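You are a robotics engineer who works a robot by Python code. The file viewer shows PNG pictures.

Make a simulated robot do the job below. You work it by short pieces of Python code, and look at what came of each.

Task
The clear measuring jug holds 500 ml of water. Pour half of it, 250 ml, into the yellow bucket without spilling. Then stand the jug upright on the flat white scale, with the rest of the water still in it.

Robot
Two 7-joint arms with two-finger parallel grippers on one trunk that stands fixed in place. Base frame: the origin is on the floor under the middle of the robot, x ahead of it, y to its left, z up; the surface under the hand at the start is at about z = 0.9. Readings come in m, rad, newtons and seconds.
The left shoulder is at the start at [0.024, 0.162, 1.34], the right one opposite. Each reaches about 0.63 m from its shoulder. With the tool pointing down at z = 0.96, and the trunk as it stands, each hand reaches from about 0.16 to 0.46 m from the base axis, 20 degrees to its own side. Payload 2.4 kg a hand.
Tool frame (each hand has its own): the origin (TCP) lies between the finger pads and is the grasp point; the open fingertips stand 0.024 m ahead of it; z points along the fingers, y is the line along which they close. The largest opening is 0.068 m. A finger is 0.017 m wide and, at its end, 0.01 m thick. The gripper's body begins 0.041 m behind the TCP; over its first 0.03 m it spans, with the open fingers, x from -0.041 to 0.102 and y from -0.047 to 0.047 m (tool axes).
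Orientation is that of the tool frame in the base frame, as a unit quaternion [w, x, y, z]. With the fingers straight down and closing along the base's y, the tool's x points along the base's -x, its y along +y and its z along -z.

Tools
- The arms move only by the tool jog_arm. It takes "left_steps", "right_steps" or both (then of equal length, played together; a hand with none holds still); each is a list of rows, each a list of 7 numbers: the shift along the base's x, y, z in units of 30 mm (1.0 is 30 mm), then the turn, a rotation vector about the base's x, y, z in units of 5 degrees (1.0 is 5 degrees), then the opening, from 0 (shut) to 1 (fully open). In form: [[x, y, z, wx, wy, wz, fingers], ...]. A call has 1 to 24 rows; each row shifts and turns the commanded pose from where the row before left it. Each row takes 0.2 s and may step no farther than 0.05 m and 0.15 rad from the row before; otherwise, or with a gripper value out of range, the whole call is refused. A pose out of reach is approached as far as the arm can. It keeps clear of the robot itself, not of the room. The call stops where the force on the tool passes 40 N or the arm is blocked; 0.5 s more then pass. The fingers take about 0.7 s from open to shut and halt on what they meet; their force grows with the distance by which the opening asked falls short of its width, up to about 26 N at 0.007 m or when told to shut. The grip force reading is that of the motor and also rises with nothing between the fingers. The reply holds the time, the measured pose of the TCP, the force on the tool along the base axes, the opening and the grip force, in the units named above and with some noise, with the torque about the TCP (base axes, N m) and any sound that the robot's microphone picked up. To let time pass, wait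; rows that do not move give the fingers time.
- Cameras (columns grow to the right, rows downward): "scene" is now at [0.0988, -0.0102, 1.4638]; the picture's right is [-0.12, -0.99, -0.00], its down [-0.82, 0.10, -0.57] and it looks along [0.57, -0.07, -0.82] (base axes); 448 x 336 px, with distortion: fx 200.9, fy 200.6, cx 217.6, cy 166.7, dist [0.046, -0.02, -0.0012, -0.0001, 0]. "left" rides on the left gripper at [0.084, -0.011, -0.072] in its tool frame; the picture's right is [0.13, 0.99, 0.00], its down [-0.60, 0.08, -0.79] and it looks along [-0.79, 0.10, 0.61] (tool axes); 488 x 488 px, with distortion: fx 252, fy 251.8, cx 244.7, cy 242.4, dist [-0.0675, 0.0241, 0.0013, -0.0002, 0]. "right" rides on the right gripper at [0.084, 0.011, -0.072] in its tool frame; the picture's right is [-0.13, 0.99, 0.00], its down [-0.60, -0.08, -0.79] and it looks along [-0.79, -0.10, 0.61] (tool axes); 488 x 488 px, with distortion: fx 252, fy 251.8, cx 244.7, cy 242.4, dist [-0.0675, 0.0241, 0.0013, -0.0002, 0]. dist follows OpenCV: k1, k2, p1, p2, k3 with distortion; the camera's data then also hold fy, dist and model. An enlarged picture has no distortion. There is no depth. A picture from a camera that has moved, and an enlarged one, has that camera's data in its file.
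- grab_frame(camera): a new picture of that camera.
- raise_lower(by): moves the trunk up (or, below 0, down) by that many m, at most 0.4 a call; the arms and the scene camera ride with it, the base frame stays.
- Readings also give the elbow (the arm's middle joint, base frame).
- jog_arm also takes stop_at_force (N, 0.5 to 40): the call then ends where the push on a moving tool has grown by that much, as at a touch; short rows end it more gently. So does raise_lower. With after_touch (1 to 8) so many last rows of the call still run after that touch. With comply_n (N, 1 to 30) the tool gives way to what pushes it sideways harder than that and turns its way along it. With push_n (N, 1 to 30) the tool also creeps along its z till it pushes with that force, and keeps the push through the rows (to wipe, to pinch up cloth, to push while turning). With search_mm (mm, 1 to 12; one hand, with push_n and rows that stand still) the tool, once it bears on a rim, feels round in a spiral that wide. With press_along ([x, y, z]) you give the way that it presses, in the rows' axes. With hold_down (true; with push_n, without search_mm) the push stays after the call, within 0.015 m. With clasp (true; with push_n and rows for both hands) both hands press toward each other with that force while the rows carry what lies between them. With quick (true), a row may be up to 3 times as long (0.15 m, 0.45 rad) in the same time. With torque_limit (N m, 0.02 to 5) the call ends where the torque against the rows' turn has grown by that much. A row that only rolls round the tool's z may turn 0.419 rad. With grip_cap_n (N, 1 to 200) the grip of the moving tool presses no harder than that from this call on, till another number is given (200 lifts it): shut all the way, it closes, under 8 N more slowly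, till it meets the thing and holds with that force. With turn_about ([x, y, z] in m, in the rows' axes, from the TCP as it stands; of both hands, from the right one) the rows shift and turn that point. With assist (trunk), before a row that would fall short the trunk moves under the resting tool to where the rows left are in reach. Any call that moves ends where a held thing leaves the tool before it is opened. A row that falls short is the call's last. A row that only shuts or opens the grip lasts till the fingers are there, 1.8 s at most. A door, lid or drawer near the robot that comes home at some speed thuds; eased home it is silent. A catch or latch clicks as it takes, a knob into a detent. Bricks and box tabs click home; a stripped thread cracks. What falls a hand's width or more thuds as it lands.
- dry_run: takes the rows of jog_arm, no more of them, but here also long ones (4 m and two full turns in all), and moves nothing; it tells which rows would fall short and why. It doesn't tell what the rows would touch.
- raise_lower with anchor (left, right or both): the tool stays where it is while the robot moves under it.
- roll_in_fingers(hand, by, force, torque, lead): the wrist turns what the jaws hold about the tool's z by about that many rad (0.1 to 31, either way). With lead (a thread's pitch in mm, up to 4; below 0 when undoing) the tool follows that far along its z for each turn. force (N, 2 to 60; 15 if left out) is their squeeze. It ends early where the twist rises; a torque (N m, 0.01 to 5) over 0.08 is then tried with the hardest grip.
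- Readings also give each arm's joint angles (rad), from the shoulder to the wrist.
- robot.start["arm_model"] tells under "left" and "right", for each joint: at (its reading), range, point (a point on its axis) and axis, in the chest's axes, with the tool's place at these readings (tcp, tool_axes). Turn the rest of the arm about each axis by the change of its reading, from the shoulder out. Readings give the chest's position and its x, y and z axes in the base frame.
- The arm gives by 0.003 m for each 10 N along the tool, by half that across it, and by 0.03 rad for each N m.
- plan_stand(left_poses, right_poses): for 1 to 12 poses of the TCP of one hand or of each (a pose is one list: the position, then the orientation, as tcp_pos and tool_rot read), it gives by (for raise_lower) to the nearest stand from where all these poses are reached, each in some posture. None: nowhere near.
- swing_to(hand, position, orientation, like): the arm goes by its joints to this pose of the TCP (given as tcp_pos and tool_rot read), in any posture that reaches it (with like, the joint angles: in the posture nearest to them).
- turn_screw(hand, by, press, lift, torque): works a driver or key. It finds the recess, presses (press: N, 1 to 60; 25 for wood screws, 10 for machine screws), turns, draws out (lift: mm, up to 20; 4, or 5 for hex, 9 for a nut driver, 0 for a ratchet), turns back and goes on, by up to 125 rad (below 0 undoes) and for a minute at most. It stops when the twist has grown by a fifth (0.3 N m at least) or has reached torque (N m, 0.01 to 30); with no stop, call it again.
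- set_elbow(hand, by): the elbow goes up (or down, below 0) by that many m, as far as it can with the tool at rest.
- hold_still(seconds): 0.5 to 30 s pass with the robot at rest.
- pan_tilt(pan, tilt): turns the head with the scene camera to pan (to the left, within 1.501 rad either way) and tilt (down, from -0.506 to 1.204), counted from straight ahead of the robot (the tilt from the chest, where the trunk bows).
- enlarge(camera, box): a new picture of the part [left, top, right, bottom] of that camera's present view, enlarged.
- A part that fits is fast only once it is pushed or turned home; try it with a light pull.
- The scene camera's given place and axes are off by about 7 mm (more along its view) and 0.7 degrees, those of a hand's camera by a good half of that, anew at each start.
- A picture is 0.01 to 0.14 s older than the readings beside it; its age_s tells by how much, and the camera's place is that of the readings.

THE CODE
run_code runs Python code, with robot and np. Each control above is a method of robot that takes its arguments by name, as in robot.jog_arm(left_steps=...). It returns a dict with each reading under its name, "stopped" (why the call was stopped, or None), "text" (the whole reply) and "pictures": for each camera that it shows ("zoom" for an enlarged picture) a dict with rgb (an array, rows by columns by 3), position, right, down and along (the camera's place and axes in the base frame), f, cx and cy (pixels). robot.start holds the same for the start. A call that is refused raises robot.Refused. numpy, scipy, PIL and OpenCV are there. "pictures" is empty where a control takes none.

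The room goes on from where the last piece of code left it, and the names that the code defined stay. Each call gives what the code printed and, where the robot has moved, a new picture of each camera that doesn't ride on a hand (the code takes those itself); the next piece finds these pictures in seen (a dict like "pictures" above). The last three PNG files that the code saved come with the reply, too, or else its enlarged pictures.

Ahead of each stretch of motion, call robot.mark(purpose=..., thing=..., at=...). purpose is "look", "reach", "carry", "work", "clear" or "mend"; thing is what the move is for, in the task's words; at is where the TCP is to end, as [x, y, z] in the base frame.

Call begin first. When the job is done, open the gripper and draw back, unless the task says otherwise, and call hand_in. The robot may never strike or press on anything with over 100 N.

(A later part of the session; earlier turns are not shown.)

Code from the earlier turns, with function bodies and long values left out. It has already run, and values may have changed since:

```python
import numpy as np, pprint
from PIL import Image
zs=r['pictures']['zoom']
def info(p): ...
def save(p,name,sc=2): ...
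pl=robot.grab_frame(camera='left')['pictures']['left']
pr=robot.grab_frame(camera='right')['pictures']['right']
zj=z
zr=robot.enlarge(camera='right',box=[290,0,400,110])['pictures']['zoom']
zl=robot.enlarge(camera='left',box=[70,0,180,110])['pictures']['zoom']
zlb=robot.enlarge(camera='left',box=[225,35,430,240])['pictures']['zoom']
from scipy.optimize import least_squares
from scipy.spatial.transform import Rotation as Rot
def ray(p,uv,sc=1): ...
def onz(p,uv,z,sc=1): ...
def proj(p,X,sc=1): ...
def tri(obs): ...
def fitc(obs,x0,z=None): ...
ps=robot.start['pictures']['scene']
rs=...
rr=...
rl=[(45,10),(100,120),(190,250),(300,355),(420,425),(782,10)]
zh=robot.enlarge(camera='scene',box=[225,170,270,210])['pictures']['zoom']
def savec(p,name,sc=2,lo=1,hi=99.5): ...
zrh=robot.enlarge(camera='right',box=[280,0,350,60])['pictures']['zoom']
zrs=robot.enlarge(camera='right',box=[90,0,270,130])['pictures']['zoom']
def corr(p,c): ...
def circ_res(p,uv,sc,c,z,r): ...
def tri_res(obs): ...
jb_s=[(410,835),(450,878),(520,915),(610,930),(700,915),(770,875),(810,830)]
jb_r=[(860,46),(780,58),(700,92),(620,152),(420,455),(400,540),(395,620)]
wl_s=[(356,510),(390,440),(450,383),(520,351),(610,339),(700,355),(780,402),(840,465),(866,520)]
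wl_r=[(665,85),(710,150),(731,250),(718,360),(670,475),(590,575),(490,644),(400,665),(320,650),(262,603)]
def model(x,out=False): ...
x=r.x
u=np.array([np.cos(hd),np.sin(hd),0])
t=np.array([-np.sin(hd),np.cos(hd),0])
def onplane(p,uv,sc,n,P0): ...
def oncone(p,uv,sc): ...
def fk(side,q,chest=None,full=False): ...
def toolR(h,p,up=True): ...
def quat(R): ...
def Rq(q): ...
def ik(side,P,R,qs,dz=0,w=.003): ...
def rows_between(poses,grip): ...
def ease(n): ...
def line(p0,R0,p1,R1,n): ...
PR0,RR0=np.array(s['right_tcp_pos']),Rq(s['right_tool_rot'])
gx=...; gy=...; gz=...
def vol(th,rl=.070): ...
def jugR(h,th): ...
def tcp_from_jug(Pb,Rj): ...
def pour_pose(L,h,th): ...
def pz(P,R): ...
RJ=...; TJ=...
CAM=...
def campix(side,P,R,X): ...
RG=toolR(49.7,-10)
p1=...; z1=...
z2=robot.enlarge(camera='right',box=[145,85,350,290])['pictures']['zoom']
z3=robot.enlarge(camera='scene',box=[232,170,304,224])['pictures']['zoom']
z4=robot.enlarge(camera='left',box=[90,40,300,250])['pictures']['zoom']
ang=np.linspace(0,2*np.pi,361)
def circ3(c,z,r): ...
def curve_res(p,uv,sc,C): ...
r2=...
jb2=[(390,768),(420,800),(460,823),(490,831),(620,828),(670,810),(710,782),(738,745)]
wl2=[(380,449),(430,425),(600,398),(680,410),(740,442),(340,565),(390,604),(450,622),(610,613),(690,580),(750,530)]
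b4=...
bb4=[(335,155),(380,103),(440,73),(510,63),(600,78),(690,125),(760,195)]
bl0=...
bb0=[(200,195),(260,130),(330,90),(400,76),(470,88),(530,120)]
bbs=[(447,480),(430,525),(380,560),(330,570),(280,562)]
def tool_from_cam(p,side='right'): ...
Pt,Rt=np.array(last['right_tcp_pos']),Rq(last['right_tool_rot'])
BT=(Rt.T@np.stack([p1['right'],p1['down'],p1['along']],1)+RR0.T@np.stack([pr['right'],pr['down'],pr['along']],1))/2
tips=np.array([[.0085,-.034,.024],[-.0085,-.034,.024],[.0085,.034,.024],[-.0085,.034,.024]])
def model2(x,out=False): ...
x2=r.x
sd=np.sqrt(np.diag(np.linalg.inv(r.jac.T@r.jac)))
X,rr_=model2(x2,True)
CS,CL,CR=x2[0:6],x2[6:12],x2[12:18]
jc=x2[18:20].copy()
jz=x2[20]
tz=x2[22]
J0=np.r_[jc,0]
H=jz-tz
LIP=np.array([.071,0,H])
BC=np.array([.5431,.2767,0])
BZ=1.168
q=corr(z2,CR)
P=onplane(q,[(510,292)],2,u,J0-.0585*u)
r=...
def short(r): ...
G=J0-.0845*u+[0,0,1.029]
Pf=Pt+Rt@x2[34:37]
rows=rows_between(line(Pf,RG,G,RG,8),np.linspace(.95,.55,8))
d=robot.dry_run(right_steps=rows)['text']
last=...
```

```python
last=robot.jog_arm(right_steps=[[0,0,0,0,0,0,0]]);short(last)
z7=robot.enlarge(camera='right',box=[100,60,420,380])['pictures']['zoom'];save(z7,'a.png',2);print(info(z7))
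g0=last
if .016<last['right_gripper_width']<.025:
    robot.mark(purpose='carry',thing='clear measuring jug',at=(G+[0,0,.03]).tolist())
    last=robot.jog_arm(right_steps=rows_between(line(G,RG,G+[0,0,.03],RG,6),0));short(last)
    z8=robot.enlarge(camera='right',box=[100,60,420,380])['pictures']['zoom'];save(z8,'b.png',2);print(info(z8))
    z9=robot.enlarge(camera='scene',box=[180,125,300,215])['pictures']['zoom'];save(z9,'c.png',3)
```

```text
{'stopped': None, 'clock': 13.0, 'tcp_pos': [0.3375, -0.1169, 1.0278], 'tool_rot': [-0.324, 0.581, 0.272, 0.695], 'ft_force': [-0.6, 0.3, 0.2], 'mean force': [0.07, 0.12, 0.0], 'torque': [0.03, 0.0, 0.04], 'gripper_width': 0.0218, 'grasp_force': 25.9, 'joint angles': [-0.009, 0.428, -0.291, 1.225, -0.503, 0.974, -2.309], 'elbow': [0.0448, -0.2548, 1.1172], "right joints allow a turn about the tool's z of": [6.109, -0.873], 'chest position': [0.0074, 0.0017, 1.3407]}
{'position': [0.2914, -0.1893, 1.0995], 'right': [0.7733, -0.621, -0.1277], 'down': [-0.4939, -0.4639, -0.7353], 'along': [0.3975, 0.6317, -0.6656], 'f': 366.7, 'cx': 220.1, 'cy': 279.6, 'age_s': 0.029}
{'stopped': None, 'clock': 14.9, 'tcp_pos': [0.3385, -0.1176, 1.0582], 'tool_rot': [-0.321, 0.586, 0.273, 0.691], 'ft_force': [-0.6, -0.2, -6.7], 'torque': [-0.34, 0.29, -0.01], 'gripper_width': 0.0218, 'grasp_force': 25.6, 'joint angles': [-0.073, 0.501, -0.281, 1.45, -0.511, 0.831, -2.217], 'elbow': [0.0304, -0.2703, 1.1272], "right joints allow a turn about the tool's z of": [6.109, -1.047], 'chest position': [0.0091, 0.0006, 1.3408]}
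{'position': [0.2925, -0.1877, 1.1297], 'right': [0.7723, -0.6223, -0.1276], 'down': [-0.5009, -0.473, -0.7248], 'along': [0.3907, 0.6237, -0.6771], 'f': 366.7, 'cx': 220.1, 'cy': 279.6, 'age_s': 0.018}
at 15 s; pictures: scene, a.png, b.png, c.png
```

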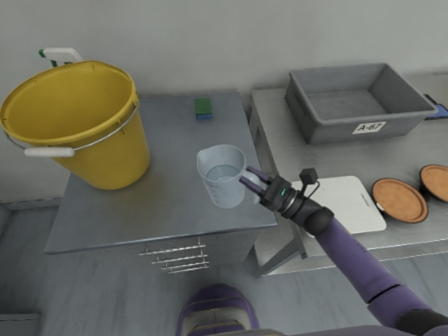

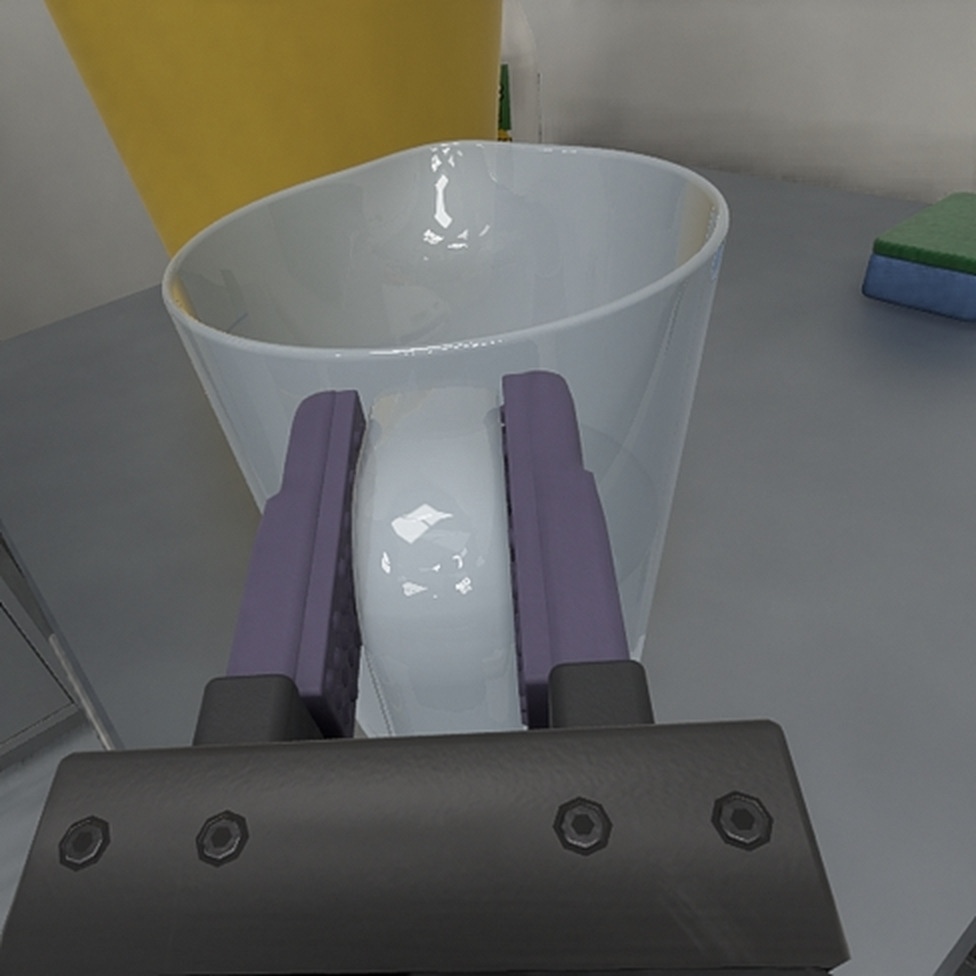

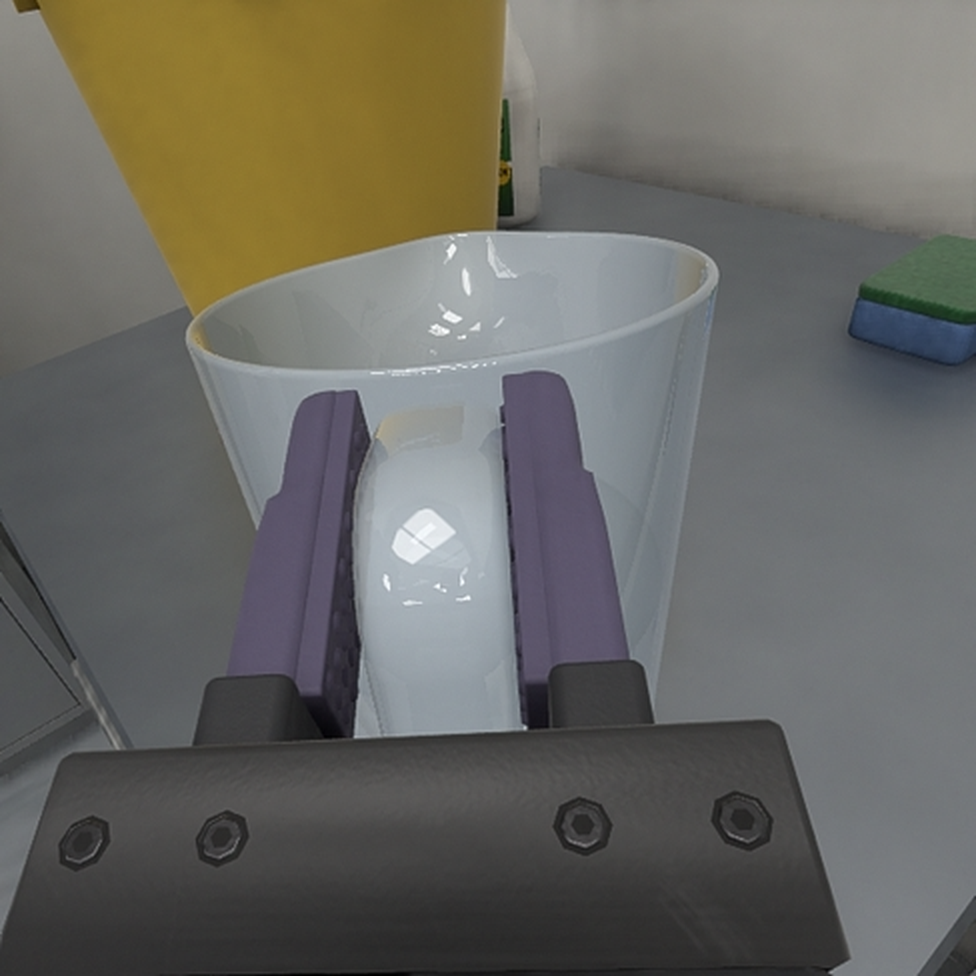

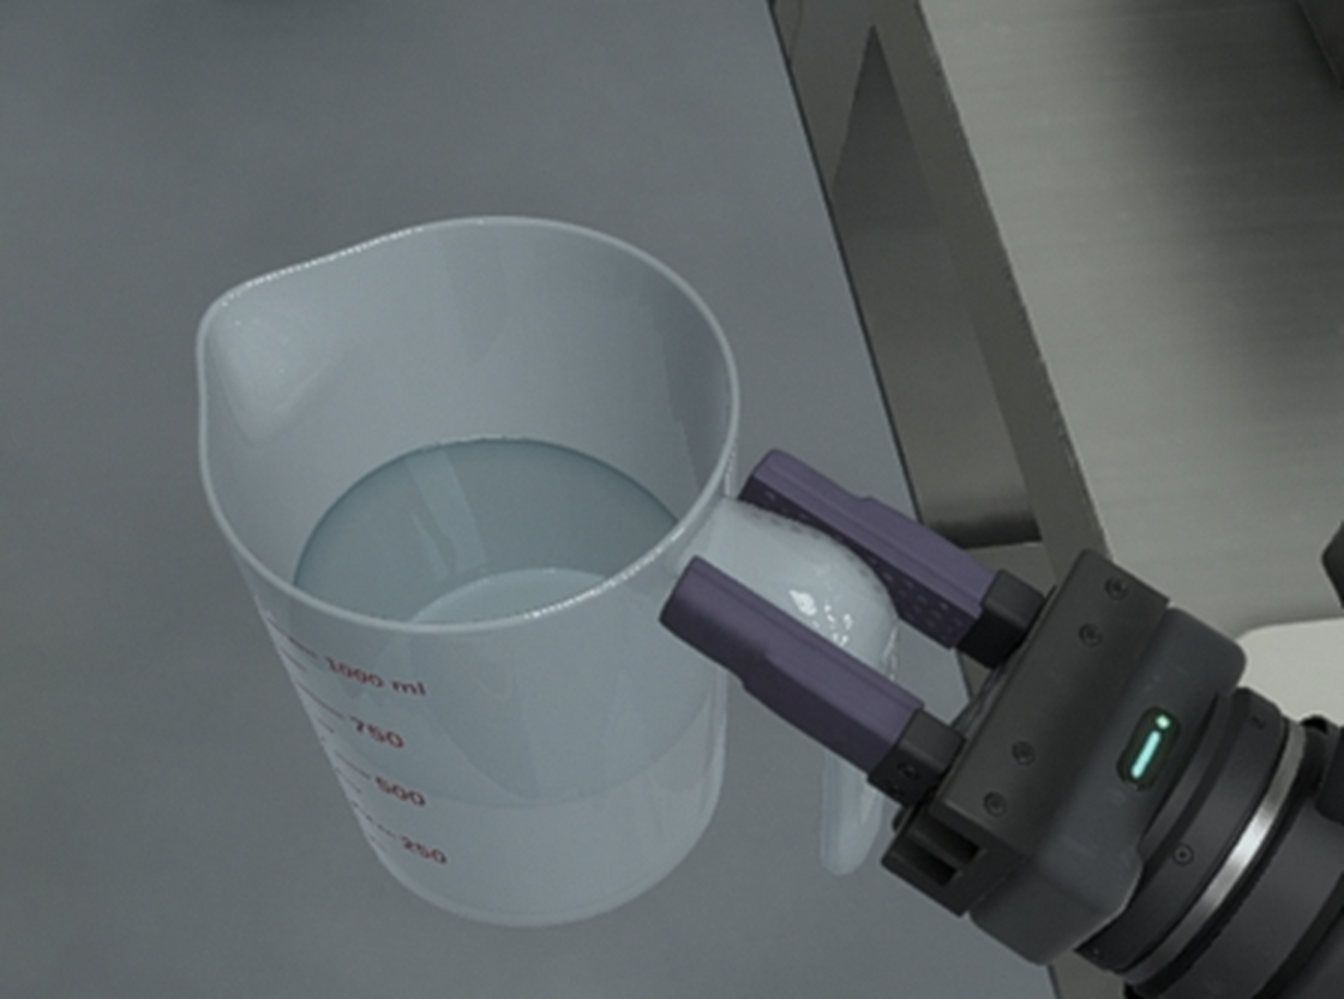

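```python
def rimcurve():
    a=ang-np.pi;r=.0588+.0122*np.exp(-(a/np.radians(19))**2)
    return np.stack([r*np.cos(a),r*np.sin(a),np.full_like(a,H)],1)
RIM=rimcurve()
def camB(p): return np.stack([p['right'],p['down'],p['along']],1)
def fitjug(obs,P0,h0,th0,bot=[]):
    def f(x):
        Rj=Rot.from_euler('ZYX',x[3:],degrees=True).as_matrix()
        return np.concatenate([curve_res(p,uv,sc,x[:3]+RIM@Rj.T) for p,uv,sc in obs]+[curve_res(p,uv,sc,x[:3]+circ3([0,0],.002,.0503)@Rj.T) for p,uv,sc in bot]+[[(x[3]-h0)*3,x[5]*1]])
    r=least_squares(f,np.r_[P0,h0,th0,0],x_scale=[.001]*3+[1]*3);return r.x,np.std(r.fun).round(2)
r7=[(166,290),(180,255),(230,215),(300,184),(380,160),(450,142),(550,147),(640,158),(700,180),(726,215),(705,255),(650,289),(560,325),(450,346),(340,353),(250,345),(190,322)]
r8=[(188,338),(205,310),(260,281),(330,260),(400,245),(470,233),(560,233),(640,237),(695,248),(716,272),(695,300),(640,325),(550,351),(450,367),(340,374),(260,368),(205,354)]
r9=[(500,219),(600,236),(680,285),(725,350),(735,410),(715,485),(660,552),(560,606),(440,628),(330,610),(250,560),(208,480),(203,400),(203,335),(230,295),(320,260),(410,230)]
b9=[(390,860),(440,902),(530,926),(620,907),(680,868),(715,810)]
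f7=fitjug([(corr(z7,CR),r7,2)],J0+[0,0,tz],49.8,0);print(f7)
f8=fitjug([(corr(z8,CR),r8,2)],J0+[0,0,tz+.01],49.8,10);print(f8)
f9=fitjug([(corr(z8,CR),r8,2),(corr(z9,CS),r9,3)],f8[0][:3],49.8,10,[(corr(z9,CS),b9,3)]);print(f9)
for f in (f8,f9): print('lowest',f[0][2]-.048*np.sin(np.radians(f[0][4])))
last=robot.hold_still(seconds=3);short(last)
z10=robot.enlarge(camera='right',box=[100,60,420,380])['pictures']['zoom'];save(z10,'a.png',2);print(info(z10))
```

```text
(array([ 0.3893, -0.0522,  0.9024, 49.7755, -0.1789,  0.205 ]), np.float64(0.86))
(array([ 0.3745, -0.07  ,  0.9182, 49.789 ,  9.9574,  0.1022]), np.float64(0.84))
(array([ 0.3756, -0.0727,  0.9188, 49.0935, 10.1614, -0.5873]), np.float64(2.51))
lowest 0.9099429557274475
lowest 0.9103319790213305
{'stopped': None, 'clock': 17.9, 'tcp_pos': [0.3386, -0.1175, 1.0582], 'tool_rot': [-0.324, 0.582, 0.27, 0.695], 'ft_force': [-0.6, 0.9, -5.2], 'mean force': [-0.08, 0.08, -5.87], 'torque': [-0.2, 0.15, 0.01], 'gripper_width': 0.0218, 'grasp_force': 25.9, 'joint angles': [-0.07, 0.492, -0.279, 1.436, -0.506, 0.845, -2.222], 'elbow': [0.0337, -0.2689, 1.125], 'chest position': [0.0089, 0.0006, 1.3408]}
{'position': [0.2918, -0.1893, 1.129], 'right': [0.7737, -0.6202, -0.1291], 'down': [-0.4955, -0.4655, -0.7333], 'along': [0.3947, 0.6314, -0.6675], 'f': 366.7, 'cx': 220.1, 'cy': 279.6, 'age_s': 0.028}
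at 18 s; pictures: scene, a.png
```

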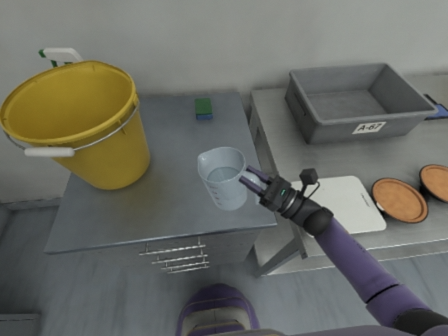

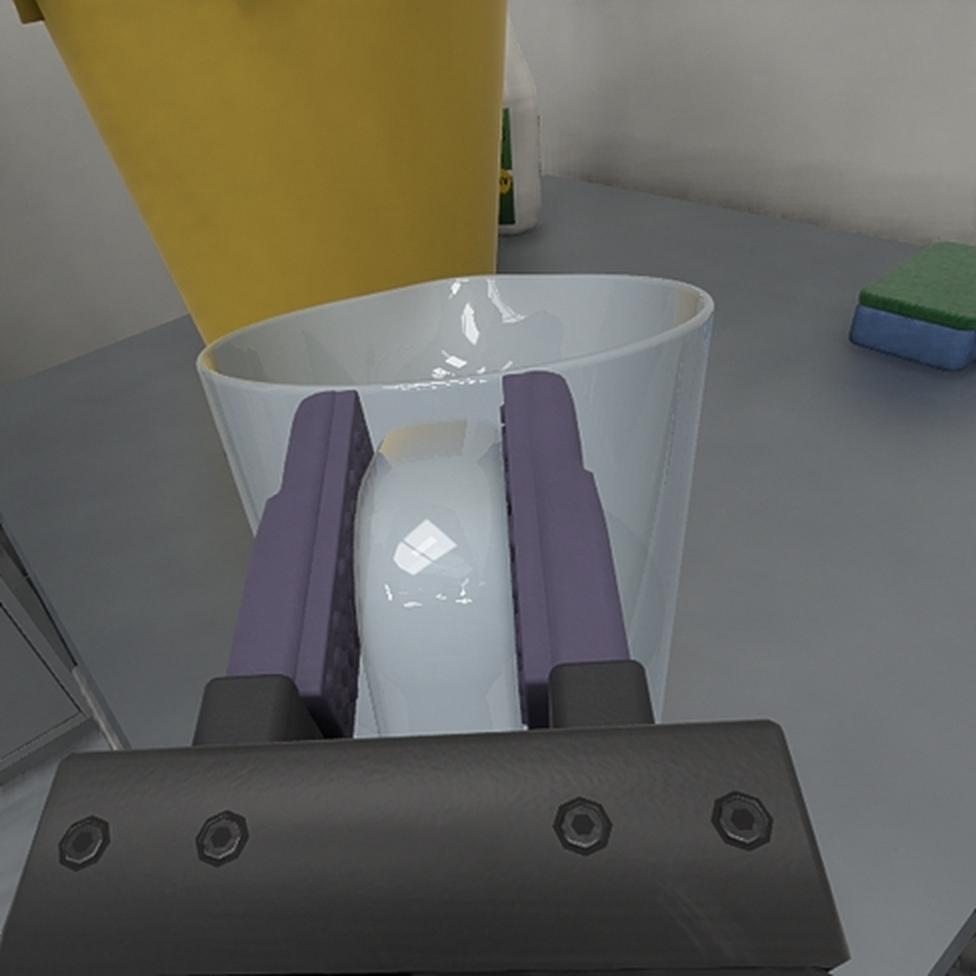

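```python
r10=[(199,362),(215,341),(270,318),(340,299),(410,286),(480,276),(560,275),(640,279),(690,286),(712,304),(690,325),(640,344),(570,363),(450,382),(340,388),(270,385),(220,377)]
f10=fitjug([(corr(z10,CR),r10,2)],f8[0][:3],49.8,14);print(f10,'lowest',f10[0][2]-.049*np.sin(np.radians(f10[0][4])))
Pc,Rc=G+[0,0,.03],RG.copy()      # commanded pose, in the fitted frame
def setrel(f,Pc,Rc):
    global TJ,RJ
    Rj=Rot.from_euler('ZYX',f[3:],degrees=True).as_matrix();TJ=Rj.T@(Pc-f[:3]);RJ=Rj.T@Rc;return Rj
ff=f10[0].copy();ff[3]=49.7;ff[5]=0
Rj=setrel(ff,Pc,Rc);print(TJ,RJ[:,2]);L0=ff[:3]+Rj@LIP;th0=ff[4];print('lip',L0)
a_=np.linspace(-np.pi,np.pi,49)
JS=np.concatenate([np.stack([(r_:=.0505+.009*k+.0122*np.exp(-(a_/np.radians(19))**2)*max(0,(k-.7)/.3))*np.cos(a_),r_*np.sin(a_),np.full_like(a_,k*H)],1) for k in np.linspace(0,1,30)])
def clear(L,h,th):
    Rj=jugR(h,th);P=L+(JS-LIP)@Rj.T;r=np.linalg.norm(P[:,:2]-BC[:2],axis=1)
    d1=np.hypot(np.maximum(0,np.abs(r-.138)-.007),np.maximum(0,P[:,2]-BZ))
    d2=np.hypot(np.maximum(0,np.abs(r-.153)-.012),np.maximum(0,P[:,2]-1.145))
    return round(d1.min(),3),round(d2.min(),3),round(P[:,2].min(),3)
print('bail',tri([(corr(z4,CL),(311,560),2),(corr(zlb,CL),(545,153),2),(corr(ps,CS),(218,453),3)]))
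for uv in [(400,183),(300,232),(200,315),(130,400),(85,480),(68,545)]:
    v=ray(corr(zlb,CL),uv,2)[0];Ps=corr(zlb,CL)['position']+np.linspace(.3,.5,400)[:,None]*v
    U=proj(corr(ps,CS),Ps,3);C=np.array([(218,453),(270,437),(320,410),(365,380),(395,345),(413,315)]);Cd=np.concatenate([np.linspace(C[i],C[i+1],30) for i in range(5)])
    i=np.argmin(np.linalg.norm(U[:,None]-Cd[None],axis=2).min(1));print(Ps[i],np.linalg.norm(Ps[i,:2]-BC[:2]))
hp=38;up_=jugR(hp,0)[:,0]
def Lp(th): return BC-.055*up_+[0,0,np.interp(th,[40,48,60,66],[1.262,1.241,1.219,1.211])]
sm=lambda a:np.clip(a,0,1)**2*(3-2*np.clip(a,0,1))
def carry_path(n=24):
    out=[];L1=Lp(42)
    for a,e in zip(np.linspace(0,1,n+1),ease(n)):
        c1=L0+[0.01,0.02,.15];c2=L1-.10*jugR(65,0)[:,0]+[0,0,.035]
        L=(1-e)**3*L0+3*(1-e)**2*e*c1+3*(1-e)*e*e*c2+e**3*L1
        th=th0+(28-th0)*sm(a/.35)+14*sm((a-.5)/.5);h=49.7+(hp-49.7)*e
        out.append((L,h,th))
    return out
cp=carry_path();poses=[pour_pose(*c) for c in cp]
q=np.array(last['right_joint angles'])
for c,(P,R) in list(zip(cp,poses))[::2]:
    q,e,el=ik('right',P,R,q);print(c[0].round(3),round(c[2],1),clear(*c),P.round(3),q.round(2),round(e,4))
for th in (46,50,54,58,62,66): print(th,clear(Lp(th),hp,th))
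print(robot.dry_run(right_steps=rows_between(poses,0))['text'])
full=[pour_pose(*c) for c in carry_path(16)]+[pour_pose(Lp(th),hp,th) for th in (46,50,54,58,60,62,64,66)]
print(robot.dry_run(right_steps=rows_between(full,0))['text'])
```

```text
(array([ 0.3679, -0.0774,  0.9137, 49.7898, 13.8514,  0.2868]), np.float64(0.66)) lowest 0.9019920519090747
[-0.0845 -0.0016  0.1288] [ 0.9146 -0.      0.4044]
lip [0.4349 0.0015 1.037 ]
bail (array([0.3982, 0.2447, 1.141 ]), [0.0006, 0.0014, 0.001])
[0.4103 0.2096 1.1414] 0.14879001253130808
[0.4245 0.185  1.1446] 0.1499331142332781
[0.4502 0.1619 1.1428] 0.14767415795061886
[0.4767 0.1451 1.1445] 0.14740491512996426
[0.5039 0.1344 1.1454] 0.14761799560452538
[0.533  0.132  1.1371] 0.14507719146648582
[0.435 0.002 1.037] 13.9 (np.float64(0.149), np.float64(0.129), np.float64(0.902)) [ 0.336 -0.118  1.059] [-0.07  0.49 -0.28  1.44 -0.51  0.84 -2.22] 0.0
[0.435 0.003 1.046] 15.9 (np.float64(0.148), np.float64(0.128), np.float64(0.912)) [ 0.337 -0.115  1.073] [-0.09  0.54 -0.29  1.56 -0.52  0.73 -2.16] 0.0
[0.437 0.008 1.07 ] 20.4 (np.float64(0.143), np.float64(0.123), np.float64(0.941)) [ 0.339 -0.107  1.109] [-0.09  0.7  -0.36  1.82 -0.55  0.46 -2.01] 0.0001
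[0.44  0.018 1.104] 25.2 (np.float64(0.132), np.float64(0.112), np.float64(0.982)) [ 0.342 -0.092  1.156] [ 0.08  0.94 -0.57  2.07 -0.49  0.11 -1.86] 0.0001
[0.444 0.037 1.143] 27.9 (np.float64(0.113), np.float64(0.093), np.float64(1.025)) [ 0.345 -0.07   1.202] [ 0.46  1.08 -0.89  2.26 -0.25 -0.2  -1.9 ] 0.0001
[0.449 0.063 1.182] 28.0 (np.float64(0.088), np.float64(0.077), np.float64(1.064)) [ 0.348 -0.041  1.241] [ 0.72  1.02 -1.04  2.36 -0.03 -0.44 -2.02] 0.0001
[0.455 0.096 1.216] 28.0 (np.float64(0.073), np.float64(0.075), np.float64(1.098)) [ 0.352 -0.006  1.275] [ 0.91  0.85 -1.09  2.39  0.1  -0.69 -2.08] 0.0
[0.463 0.132 1.242] 29.0 (np.float64(0.066), np.float64(0.062), np.float64(1.126)) [0.358 0.034 1.304] [ 1.06  0.64 -1.12  2.33  0.18 -0.92 -2.11] 0.0
[0.472 0.167 1.257] 31.6 (np.float64(0.049), np.float64(0.046), np.float64(1.145)) [0.367 0.073 1.326] [ 1.2   0.43 -1.14  2.21  0.26 -1.08 -2.13] 0.0
[0.482 0.198 1.263] 35.0 (np.float64(0.035), np.float64(0.033), np.float64(1.157)) [0.378 0.109 1.34 ] [ 1.3   0.25 -1.16  2.04  0.33 -1.17 -2.14] 0.0
[0.491 0.222 1.262] 38.4 (np.float64(0.023), np.float64(0.023), np.float64(1.162)) [0.389 0.138 1.346] [ 1.38  0.12 -1.16  1.87  0.39 -1.19 -2.17] 0.0
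[0.497 0.237 1.259] 41.0 (np.float64(0.015), np.float64(0.019), np.float64(1.163)) [0.398 0.157 1.349] [ 1.42  0.03 -1.16  1.73  0.44 -1.19 -2.19] 0.0
[0.5   0.243 1.257] 42.0 (np.float64(0.012), np.float64(0.018), np.float64(1.163)) [0.401 0.164 1.349] [ 1.44 -0.01 -1.16  1.68  0.46 -1.19 -2.2 ] 0.0
46 (np.float64(0.013), np.float64(0.018), np.float64(1.161))
50 (np.float64(0.014), np.float64(0.021), np.float64(1.16))
54 (np.float64(0.016), np.float64(0.024), np.float64(1.162))
58 (np.float64(0.017), np.float64(0.027), np.float64(1.163))
62 (np.float64(0.018), np.float64(0.031), np.float64(1.167))
66 (np.float64(0.02), np.float64(0.035), np.float64(1.171))
every row is in reach
every row is in reach
at 18 s; pictures: scene
```

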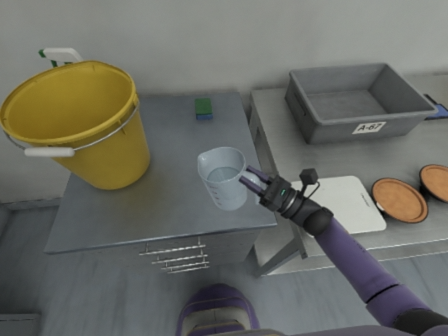

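```python
La=np.array([.452,.08,1.222]);n=16;cp=[]
for a,e in zip(np.linspace(0,1,n+1),ease(n)):
    c1=L0+[.005,.01,.12];L=(1-e)**2*L0+2*e*(1-e)*c1+e*e*La
    cp.append((L,49.7+(45-49.7)*e,th0+(28-th0)*sm(a/.45)))
print([clear(*c)[2] for c in cp[:5]],clear(*cp[-1]))
poses=[pour_pose(*c) for c in cp];rows=rows_between(poses,0)
d=robot.dry_run(right_steps=rows)['text'];print(d)
if 'every row' in d:
    robot.mark(purpose='carry',thing='clear measuring jug',at=poses[-1][0].tolist())
    last=robot.jog_arm(right_steps=rows);short(last);Pc,Rc=poses[-1];print(Pc,quat(Rc))
    z11=robot.enlarge(camera='right',box=[100,60,420,380])['pictures']['zoom'];save(z11,'a.png',2)
    last=robot.hold_still(seconds=4);short(last);W=[(4,last['right_mean force'])]
    z12=robot.enlarge(camera='right',box=[100,60,420,380])['pictures']['zoom'];save(z12,'b.png',2)
    pl2=robot.grab_frame(camera='left')['pictures']['left'];save(pl2,'c.png')
```

```text
[np.float64(0.902), np.float64(0.905), np.float64(0.915), np.float64(0.929), np.float64(0.947)] (np.float64(0.089), np.float64(0.09), np.float64(1.104))
every row is in reach
{'stopped': None, 'clock': 21.5, 'tcp_pos': [0.3533, -0.0225, 1.2788], 'tool_rot': [-0.261, 0.678, 0.28, 0.627], 'ft_force': [0.0, 0.5, -7.4], 'torque': [-0.15, 0.14, 0.01], 'gripper_width': 0.022, 'grasp_force': 26.4, 'joint angles': [1.119, 1.009, -1.3, 2.412, 0.009, -0.597, -1.848], 'elbow': [0.1605, -0.3511, 1.2777], "right joints allow a turn about the tool's z of": [4.887, -2.269], 'chest position': [0.0098, 0.0006, 1.3403]}
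[ 0.3508 -0.0234  1.2811] [-0.26062631589388957, 0.6764992266298676, 0.2802151546050011, 0.6292075865423628]
{'stopped': None, 'clock': 25.5, 'tcp_pos': [0.3534, -0.0223, 1.279], 'tool_rot': [-0.261, 0.678, 0.28, 0.628], 'ft_force': [0.0, -0.1, -7.0], 'mean force': [-0.08, -0.01, -6.52], 'torque': [-0.1, 0.18, 0.02], 'gripper_width': 0.0219, 'grasp_force': 25.6, 'joint angles': [1.117, 1.007, -1.299, 2.412, 0.007, -0.595, -1.847], 'elbow': [0.1605, -0.3511, 1.2777], 'chest position': [0.0098, 0.0007, 1.3403]}
at 25 s; pictures: scene, a.png, b.png, c.png
```

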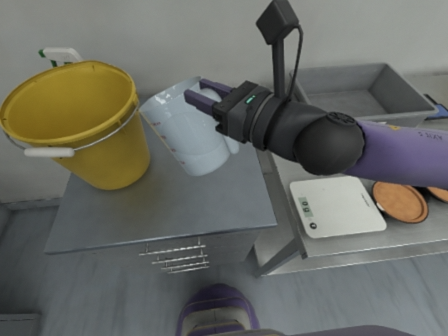

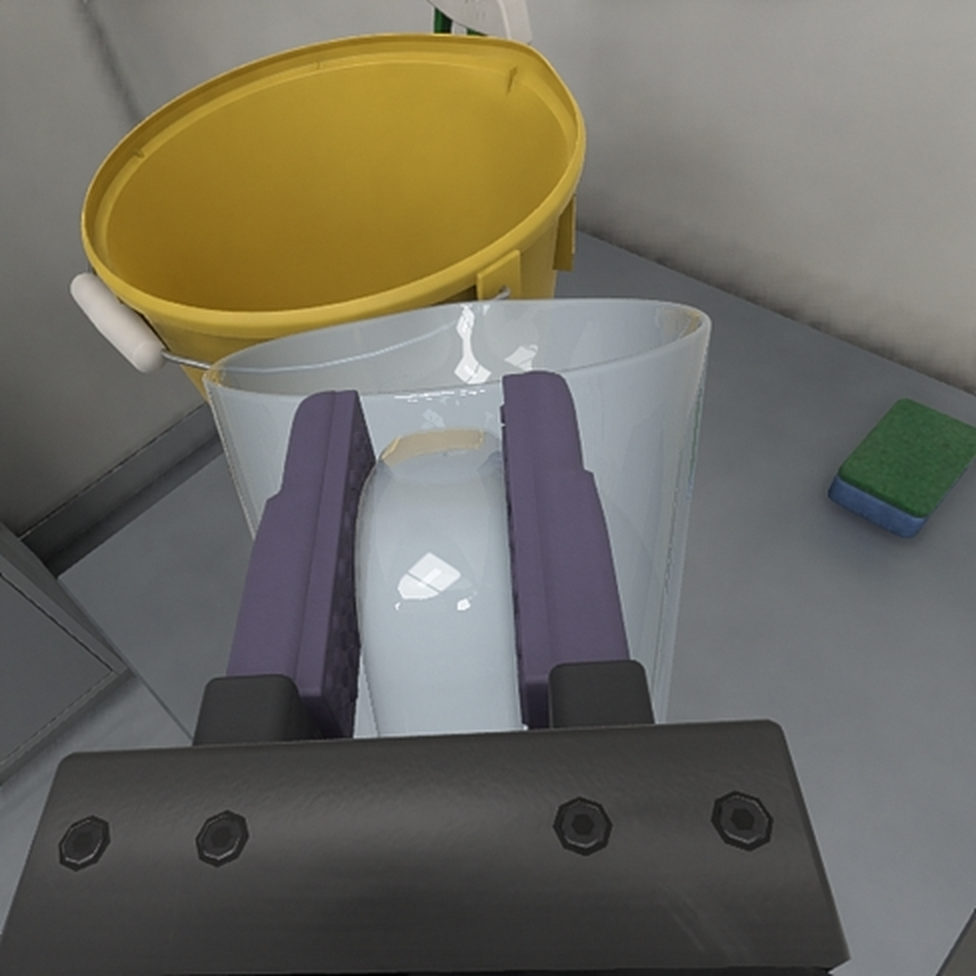

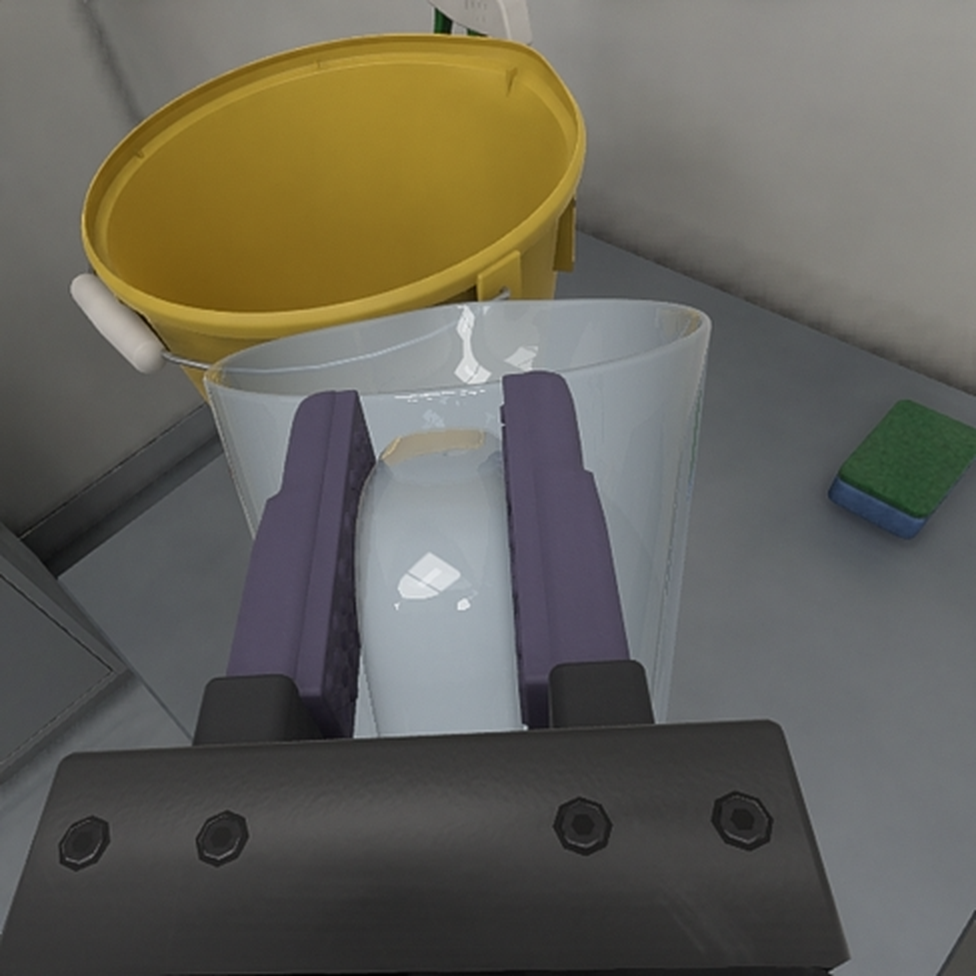

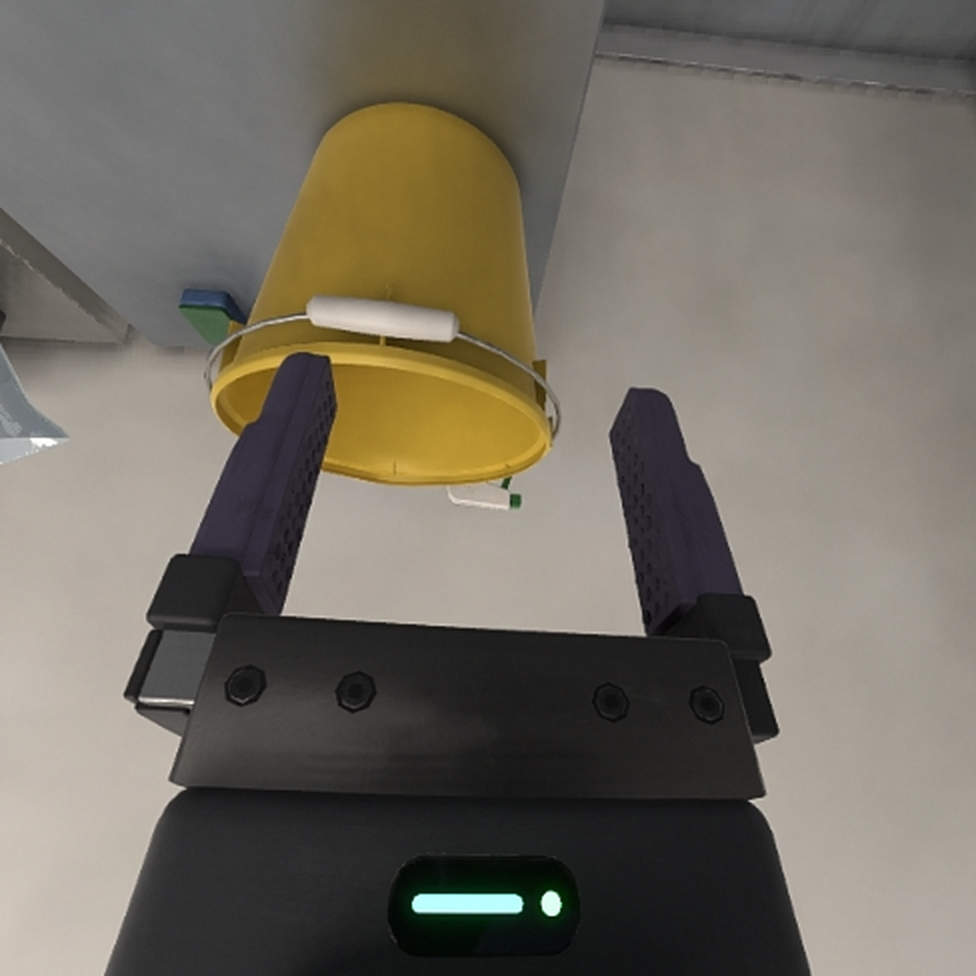

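```python
r12=[(206,377),(222,358),(275,337),(340,323),(410,310),(490,301),(560,300),(640,300),(685,305),(709,321),(688,341),(640,358),(570,376),(450,392),(270,398),(225,390)]
f12=fitjug([(corr(z12,CR),r12,2)],La-jugR(45,30)@LIP,45,30);print(f12)
Rj=Rot.from_euler('ZYX',f12[0][3:],degrees=True).as_matrix();print('lip',f12[0][:3]+Rj@LIP)
z13=robot.enlarge(camera='scene',box=[115,70,260,180])['pictures']['zoom'];savec(z13,'a.png',3,lo=30)
print(tri([(corr(pl2,CL),(68,437),2),(corr(z12,CR),(490,301),2)]))
from PIL import ImageDraw
def overlay(p,curves,name,sc,lo=1):
    savec(p,name,sc,lo=lo);im=Image.open(name);d=ImageDraw.Draw(im)
    for C,col in curves:
        for x_,y_ in proj(p,C[::6],sc): d.ellipse([x_-1.5,y_-1.5,x_+1.5,y_+1.5],fill=col)
    im.save(name)
def rin_(z): return .0484+(.0572-.0484)*z/H
m=np.hypot(gx,gy)<rin_(gz)+.0122*np.exp(-(np.arctan2(gy,gx)/np.radians(19))**2)*np.clip((gz/H-.72)/.28,0,1)**2;VX,VY,VZ=gx[m],gy[m],gz[m]
print([(VZ<zz-.9028).sum()*1e-3 for zz in (.9387,.9672,.9943,1.0196)],(VZ<x2[28]-tz).sum()*1e-3,[(th,round(vol(th))) for th in range(46,66,2)])
def waterline(Pb,Rj,V):
    hh=np.sort(Rj[2,0]*VX+Rj[2,1]*VY+Rj[2,2]*VZ)[int(V*1000)];k=Rj[2,0]*np.cos(ang)+Rj[2,1]*np.sin(ang)
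    z=(hh-.0484*k)/(Rj[2,2]+k*(.0572-.0484)/H);C=np.stack([rin_(z)*np.cos(ang),rin_(z)*np.sin(ang),z],1)[(z>.003)&(z<H)]
    return Pb+C@Rj.T
Pb=f12[0][:3]
overlay(corr(z13,CS),[(Pb+RIM@Rj.T,'red'),(Pb+circ3([0,0],.002,.0503)@Rj.T,'red'),(waterline(Pb,Rj,500),'blue'),(circ3(BC,BZ,.137),'green')],'b.png',3)
overlay(corr(z12,CR),[(Pb+RIM@Rj.T,'red'),(waterline(Pb,Rj,500),'blue'),(circ3(BC,BZ,.137),'green')],'c.png',2)
```

```text
(array([ 0.3552, -0.0151,  1.1254, 45.0069, 30.599 ,  0.3593]), np.float64(0.87))
lip [0.451  0.0795 1.2137]
(array([0.4576, 0.0736, 1.21  ]), [0.0018, 0.0018])
[np.float64(254.928), np.float64(487.788), np.float64(727.172), np.float64(972.02)] 522.2760000000001 [(46, 574), (48, 530), (50, 484), (52, 435), (54, 386), (56, 339), (58, 295), (60, 252), (62, 212), (64, 175)]
at 25 s; pictures: a.png, b.png, c.png
```

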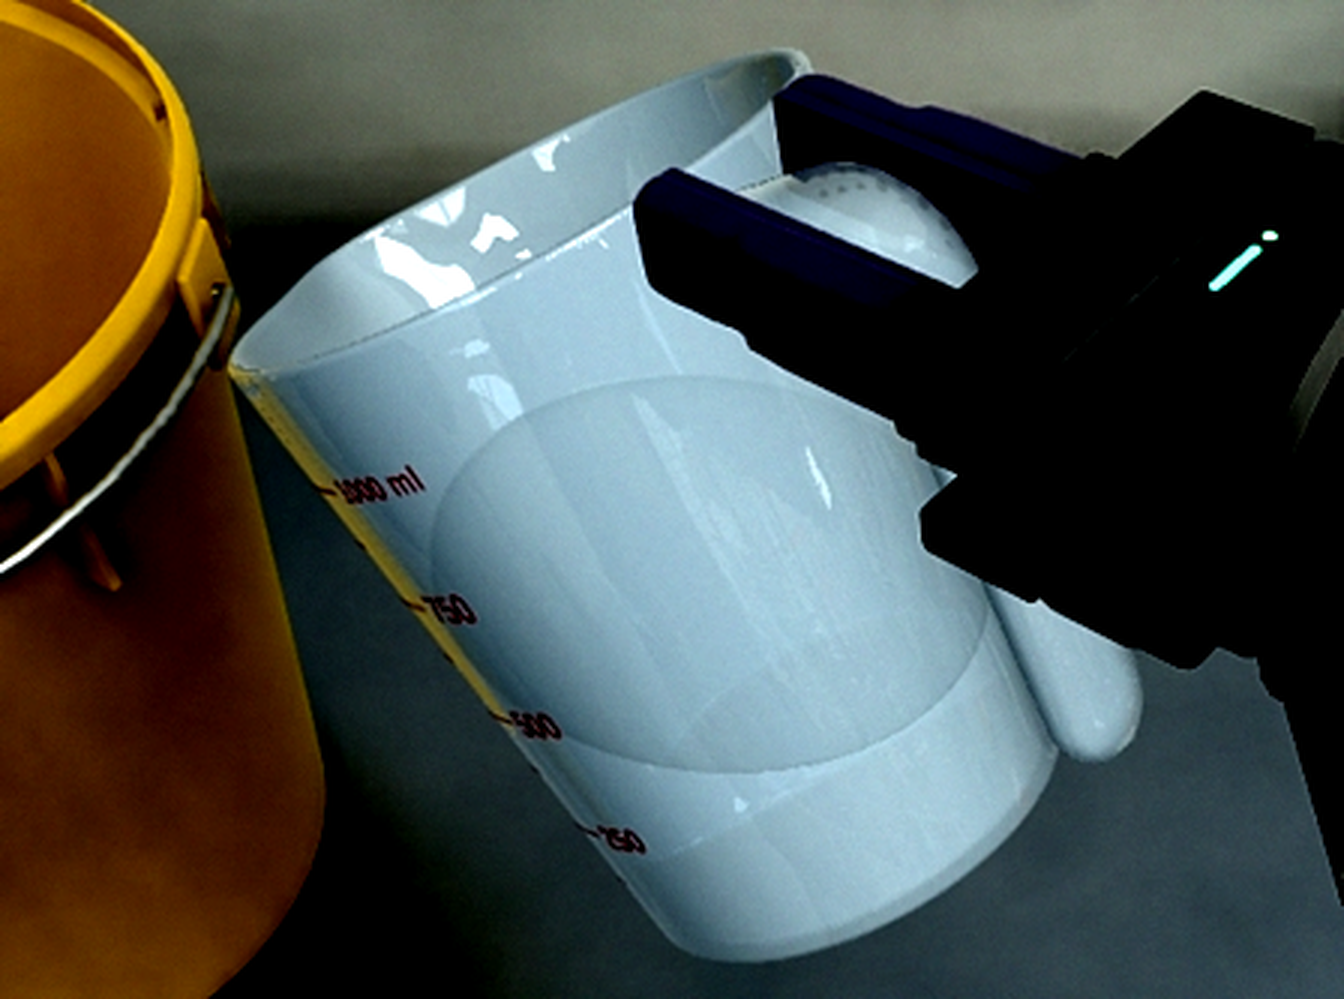

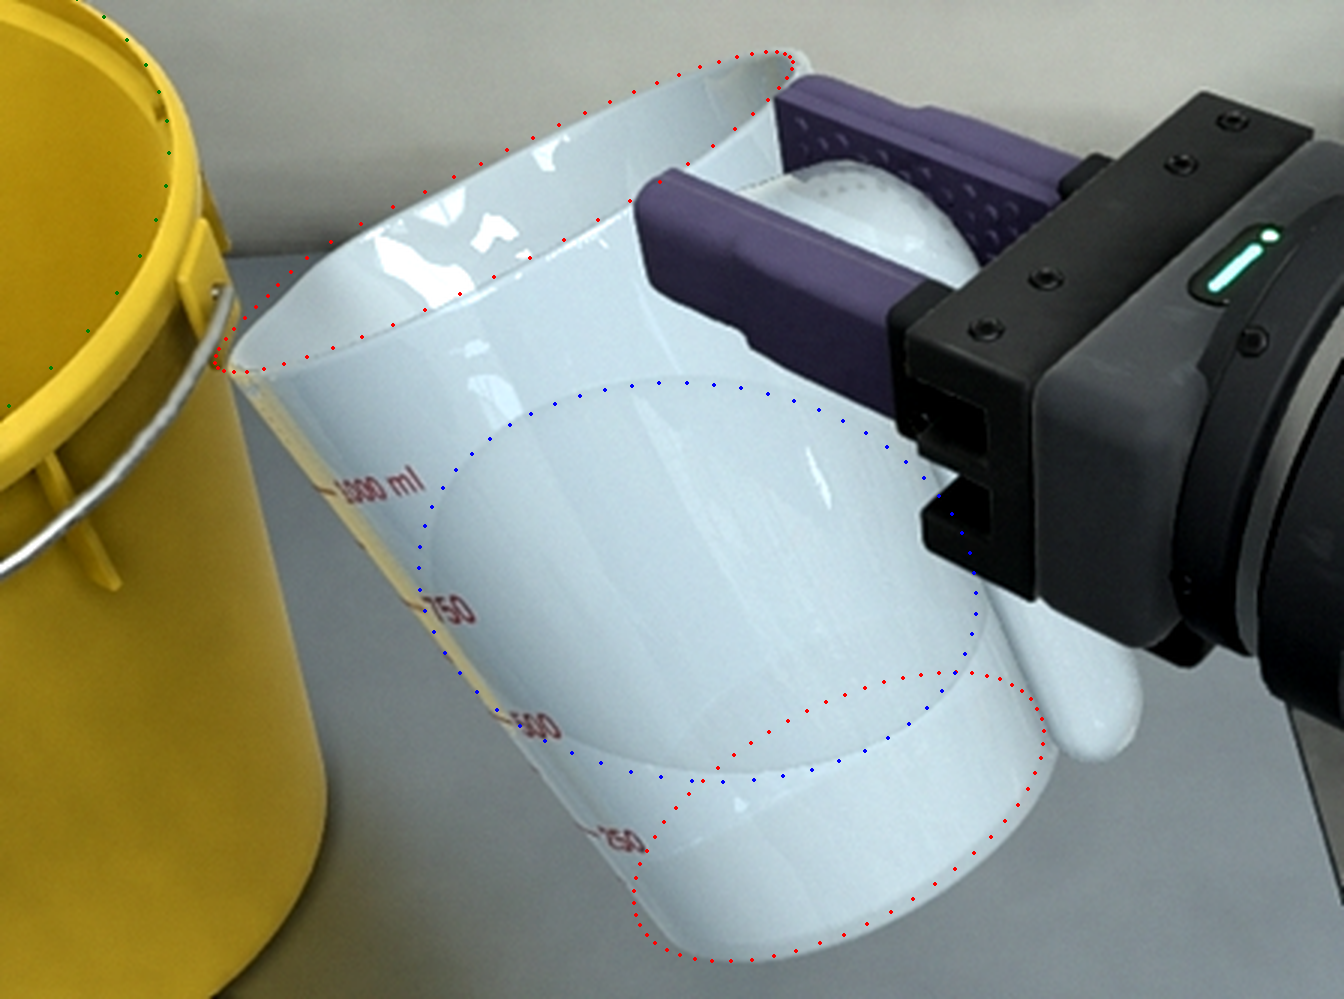

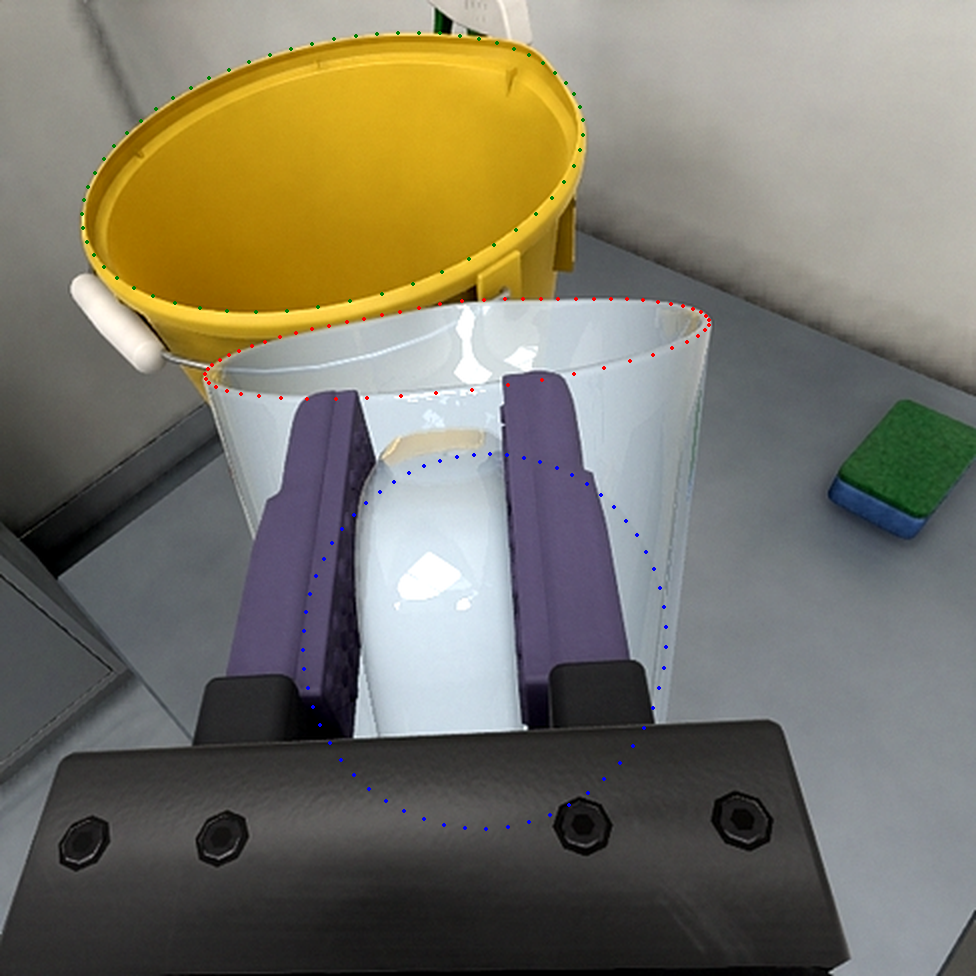

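```python
ff=f12[0].copy();ff[3]=45;ff[5]=0
Rj=setrel(ff,Pc,Rc);print(TJ,RJ[:,2]);L0=ff[:3]+Rj@LIP;th0=ff[4]
def Lp(th): return BC-.05*up_+[0,0,np.interp(th,[40,48,60,66],[1.274,1.251,1.225,1.215])]
n=14;cp=[];L1=Lp(44)
for a,e in zip(np.linspace(0,1,n+1),ease(n)):
    c1=(L0+L1)/2+[-.005,0,.04];L=(1-e)**2*L0+2*e*(1-e)*c1+e*e*L1
    cp.append((L,45+(hp-45)*e,th0+(44-th0)*e))
print([tuple(map(float,clear(*c)[:2])) for c in cp],[tuple(map(float,clear(Lp(th),hp,th)[:2])) for th in (48,52,56,60,64)])
poses=[pour_pose(*c) for c in cp];rows=rows_between(poses,0)
d=robot.dry_run(right_steps=rows_between(poses+[pour_pose(Lp(th),hp,th) for th in (48,52,56,60,63,66)],0))['text'];print(d)
if 'every row' in d and min(min(clear(*c)[:2]) for c in cp)>.015:
    robot.mark(purpose='carry',thing='clear measuring jug',at=poses[-1][0].tolist())
    last=robot.jog_arm(right_steps=rows);short(last);Pc,Rc=poses[-1];print(Pc,quat(Rc));th=44
    last=robot.hold_still(seconds=8);short(last);W.append((8,last['right_mean force']))
    z14=robot.enlarge(camera='right',box=[100,60,420,380])['pictures']['zoom']
    z15=robot.enlarge(camera='scene',box=[10,45,170,165])['pictures']['zoom']
    z16=robot.enlarge(camera='left',box=[0,120,200,320])['pictures']['zoom']
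    Rj=jugR(hp,th);Pb=Lp(th)-Rj@LIP
    cv=[(Pb+RIM@Rj.T,'red'),(Pb+circ3([0,0],.002,.0503)@Rj.T,'red'),(waterline(Pb,Rj,512),'blue'),(circ3(BC,BZ,.137),'green')]
    overlay(corr(z14,CR),cv,'a.png',2);overlay(corr(z15,CS),cv,'b.png',3);overlay(corr(z16,CL),cv,'c.png',2)
```

```text
[-0.087  -0.0028  0.1294] [ 0.8953 -0.      0.4454]
[(0.085, 0.085), (0.084, 0.085), (0.081, 0.084), (0.079, 0.083), (0.077, 0.078), (0.074, 0.073), (0.067, 0.066), (0.059, 0.059), (0.051, 0.052), (0.043, 0.044), (0.035, 0.037), (0.028, 0.031), (0.022, 0.029), (0.019, 0.028), (0.017, 0.028)] [(0.017, 0.025), (0.019, 0.027), (0.02, 0.03), (0.02, 0.032), (0.022, 0.035)]
every row is in reach
{'stopped': None, 'clock': 28.7, 'tcp_pos': [0.409, 0.1692, 1.3613], 'tool_rot': [-0.197, 0.761, 0.262, 0.56], 'ft_force': [0.3, 0.4, -6.7], 'torque': [-0.07, 0.05, -0.01], 'gripper_width': 0.0219, 'grasp_force': 25.8, 'joint angles': [1.663, 0.056, -1.36, 1.66, 0.569, -1.065, -1.991], 'elbow': [0.2642, -0.1488, 1.3631], "right joints allow a turn about the tool's z of": [5.76, -2.618], 'chest position': [0.0098, 0.0037, 1.341]}
[0.4076 0.1673 1.3614] [-0.19239794430098417, 0.7627502491675743, 0.26263597283196827, 0.5587642026813855]
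{'stopped': None, 'clock': 37.1, 'tcp_pos': [0.4103, 0.1693, 1.3602], 'tool_rot': [-0.193, 0.763, 0.265, 0.557], 'ft_force': [0.0, 0.2, -6.0], 'mean force': [-0.05, -0.08, -6.35], 'torque': [-0.06, 0.05, 0.0], 'gripper_width': 0.0219, 'grasp_force': 25.8, 'joint angles': [1.67, 0.054, -1.361, 1.651, 0.585, -1.066, -2.004], 'elbow': [0.2631, -0.1482, 1.3627], 'chest position': [0.0099, 0.0037, 1.341]}
at 37 s; pictures: scene, a.png, b.png, c.png
```

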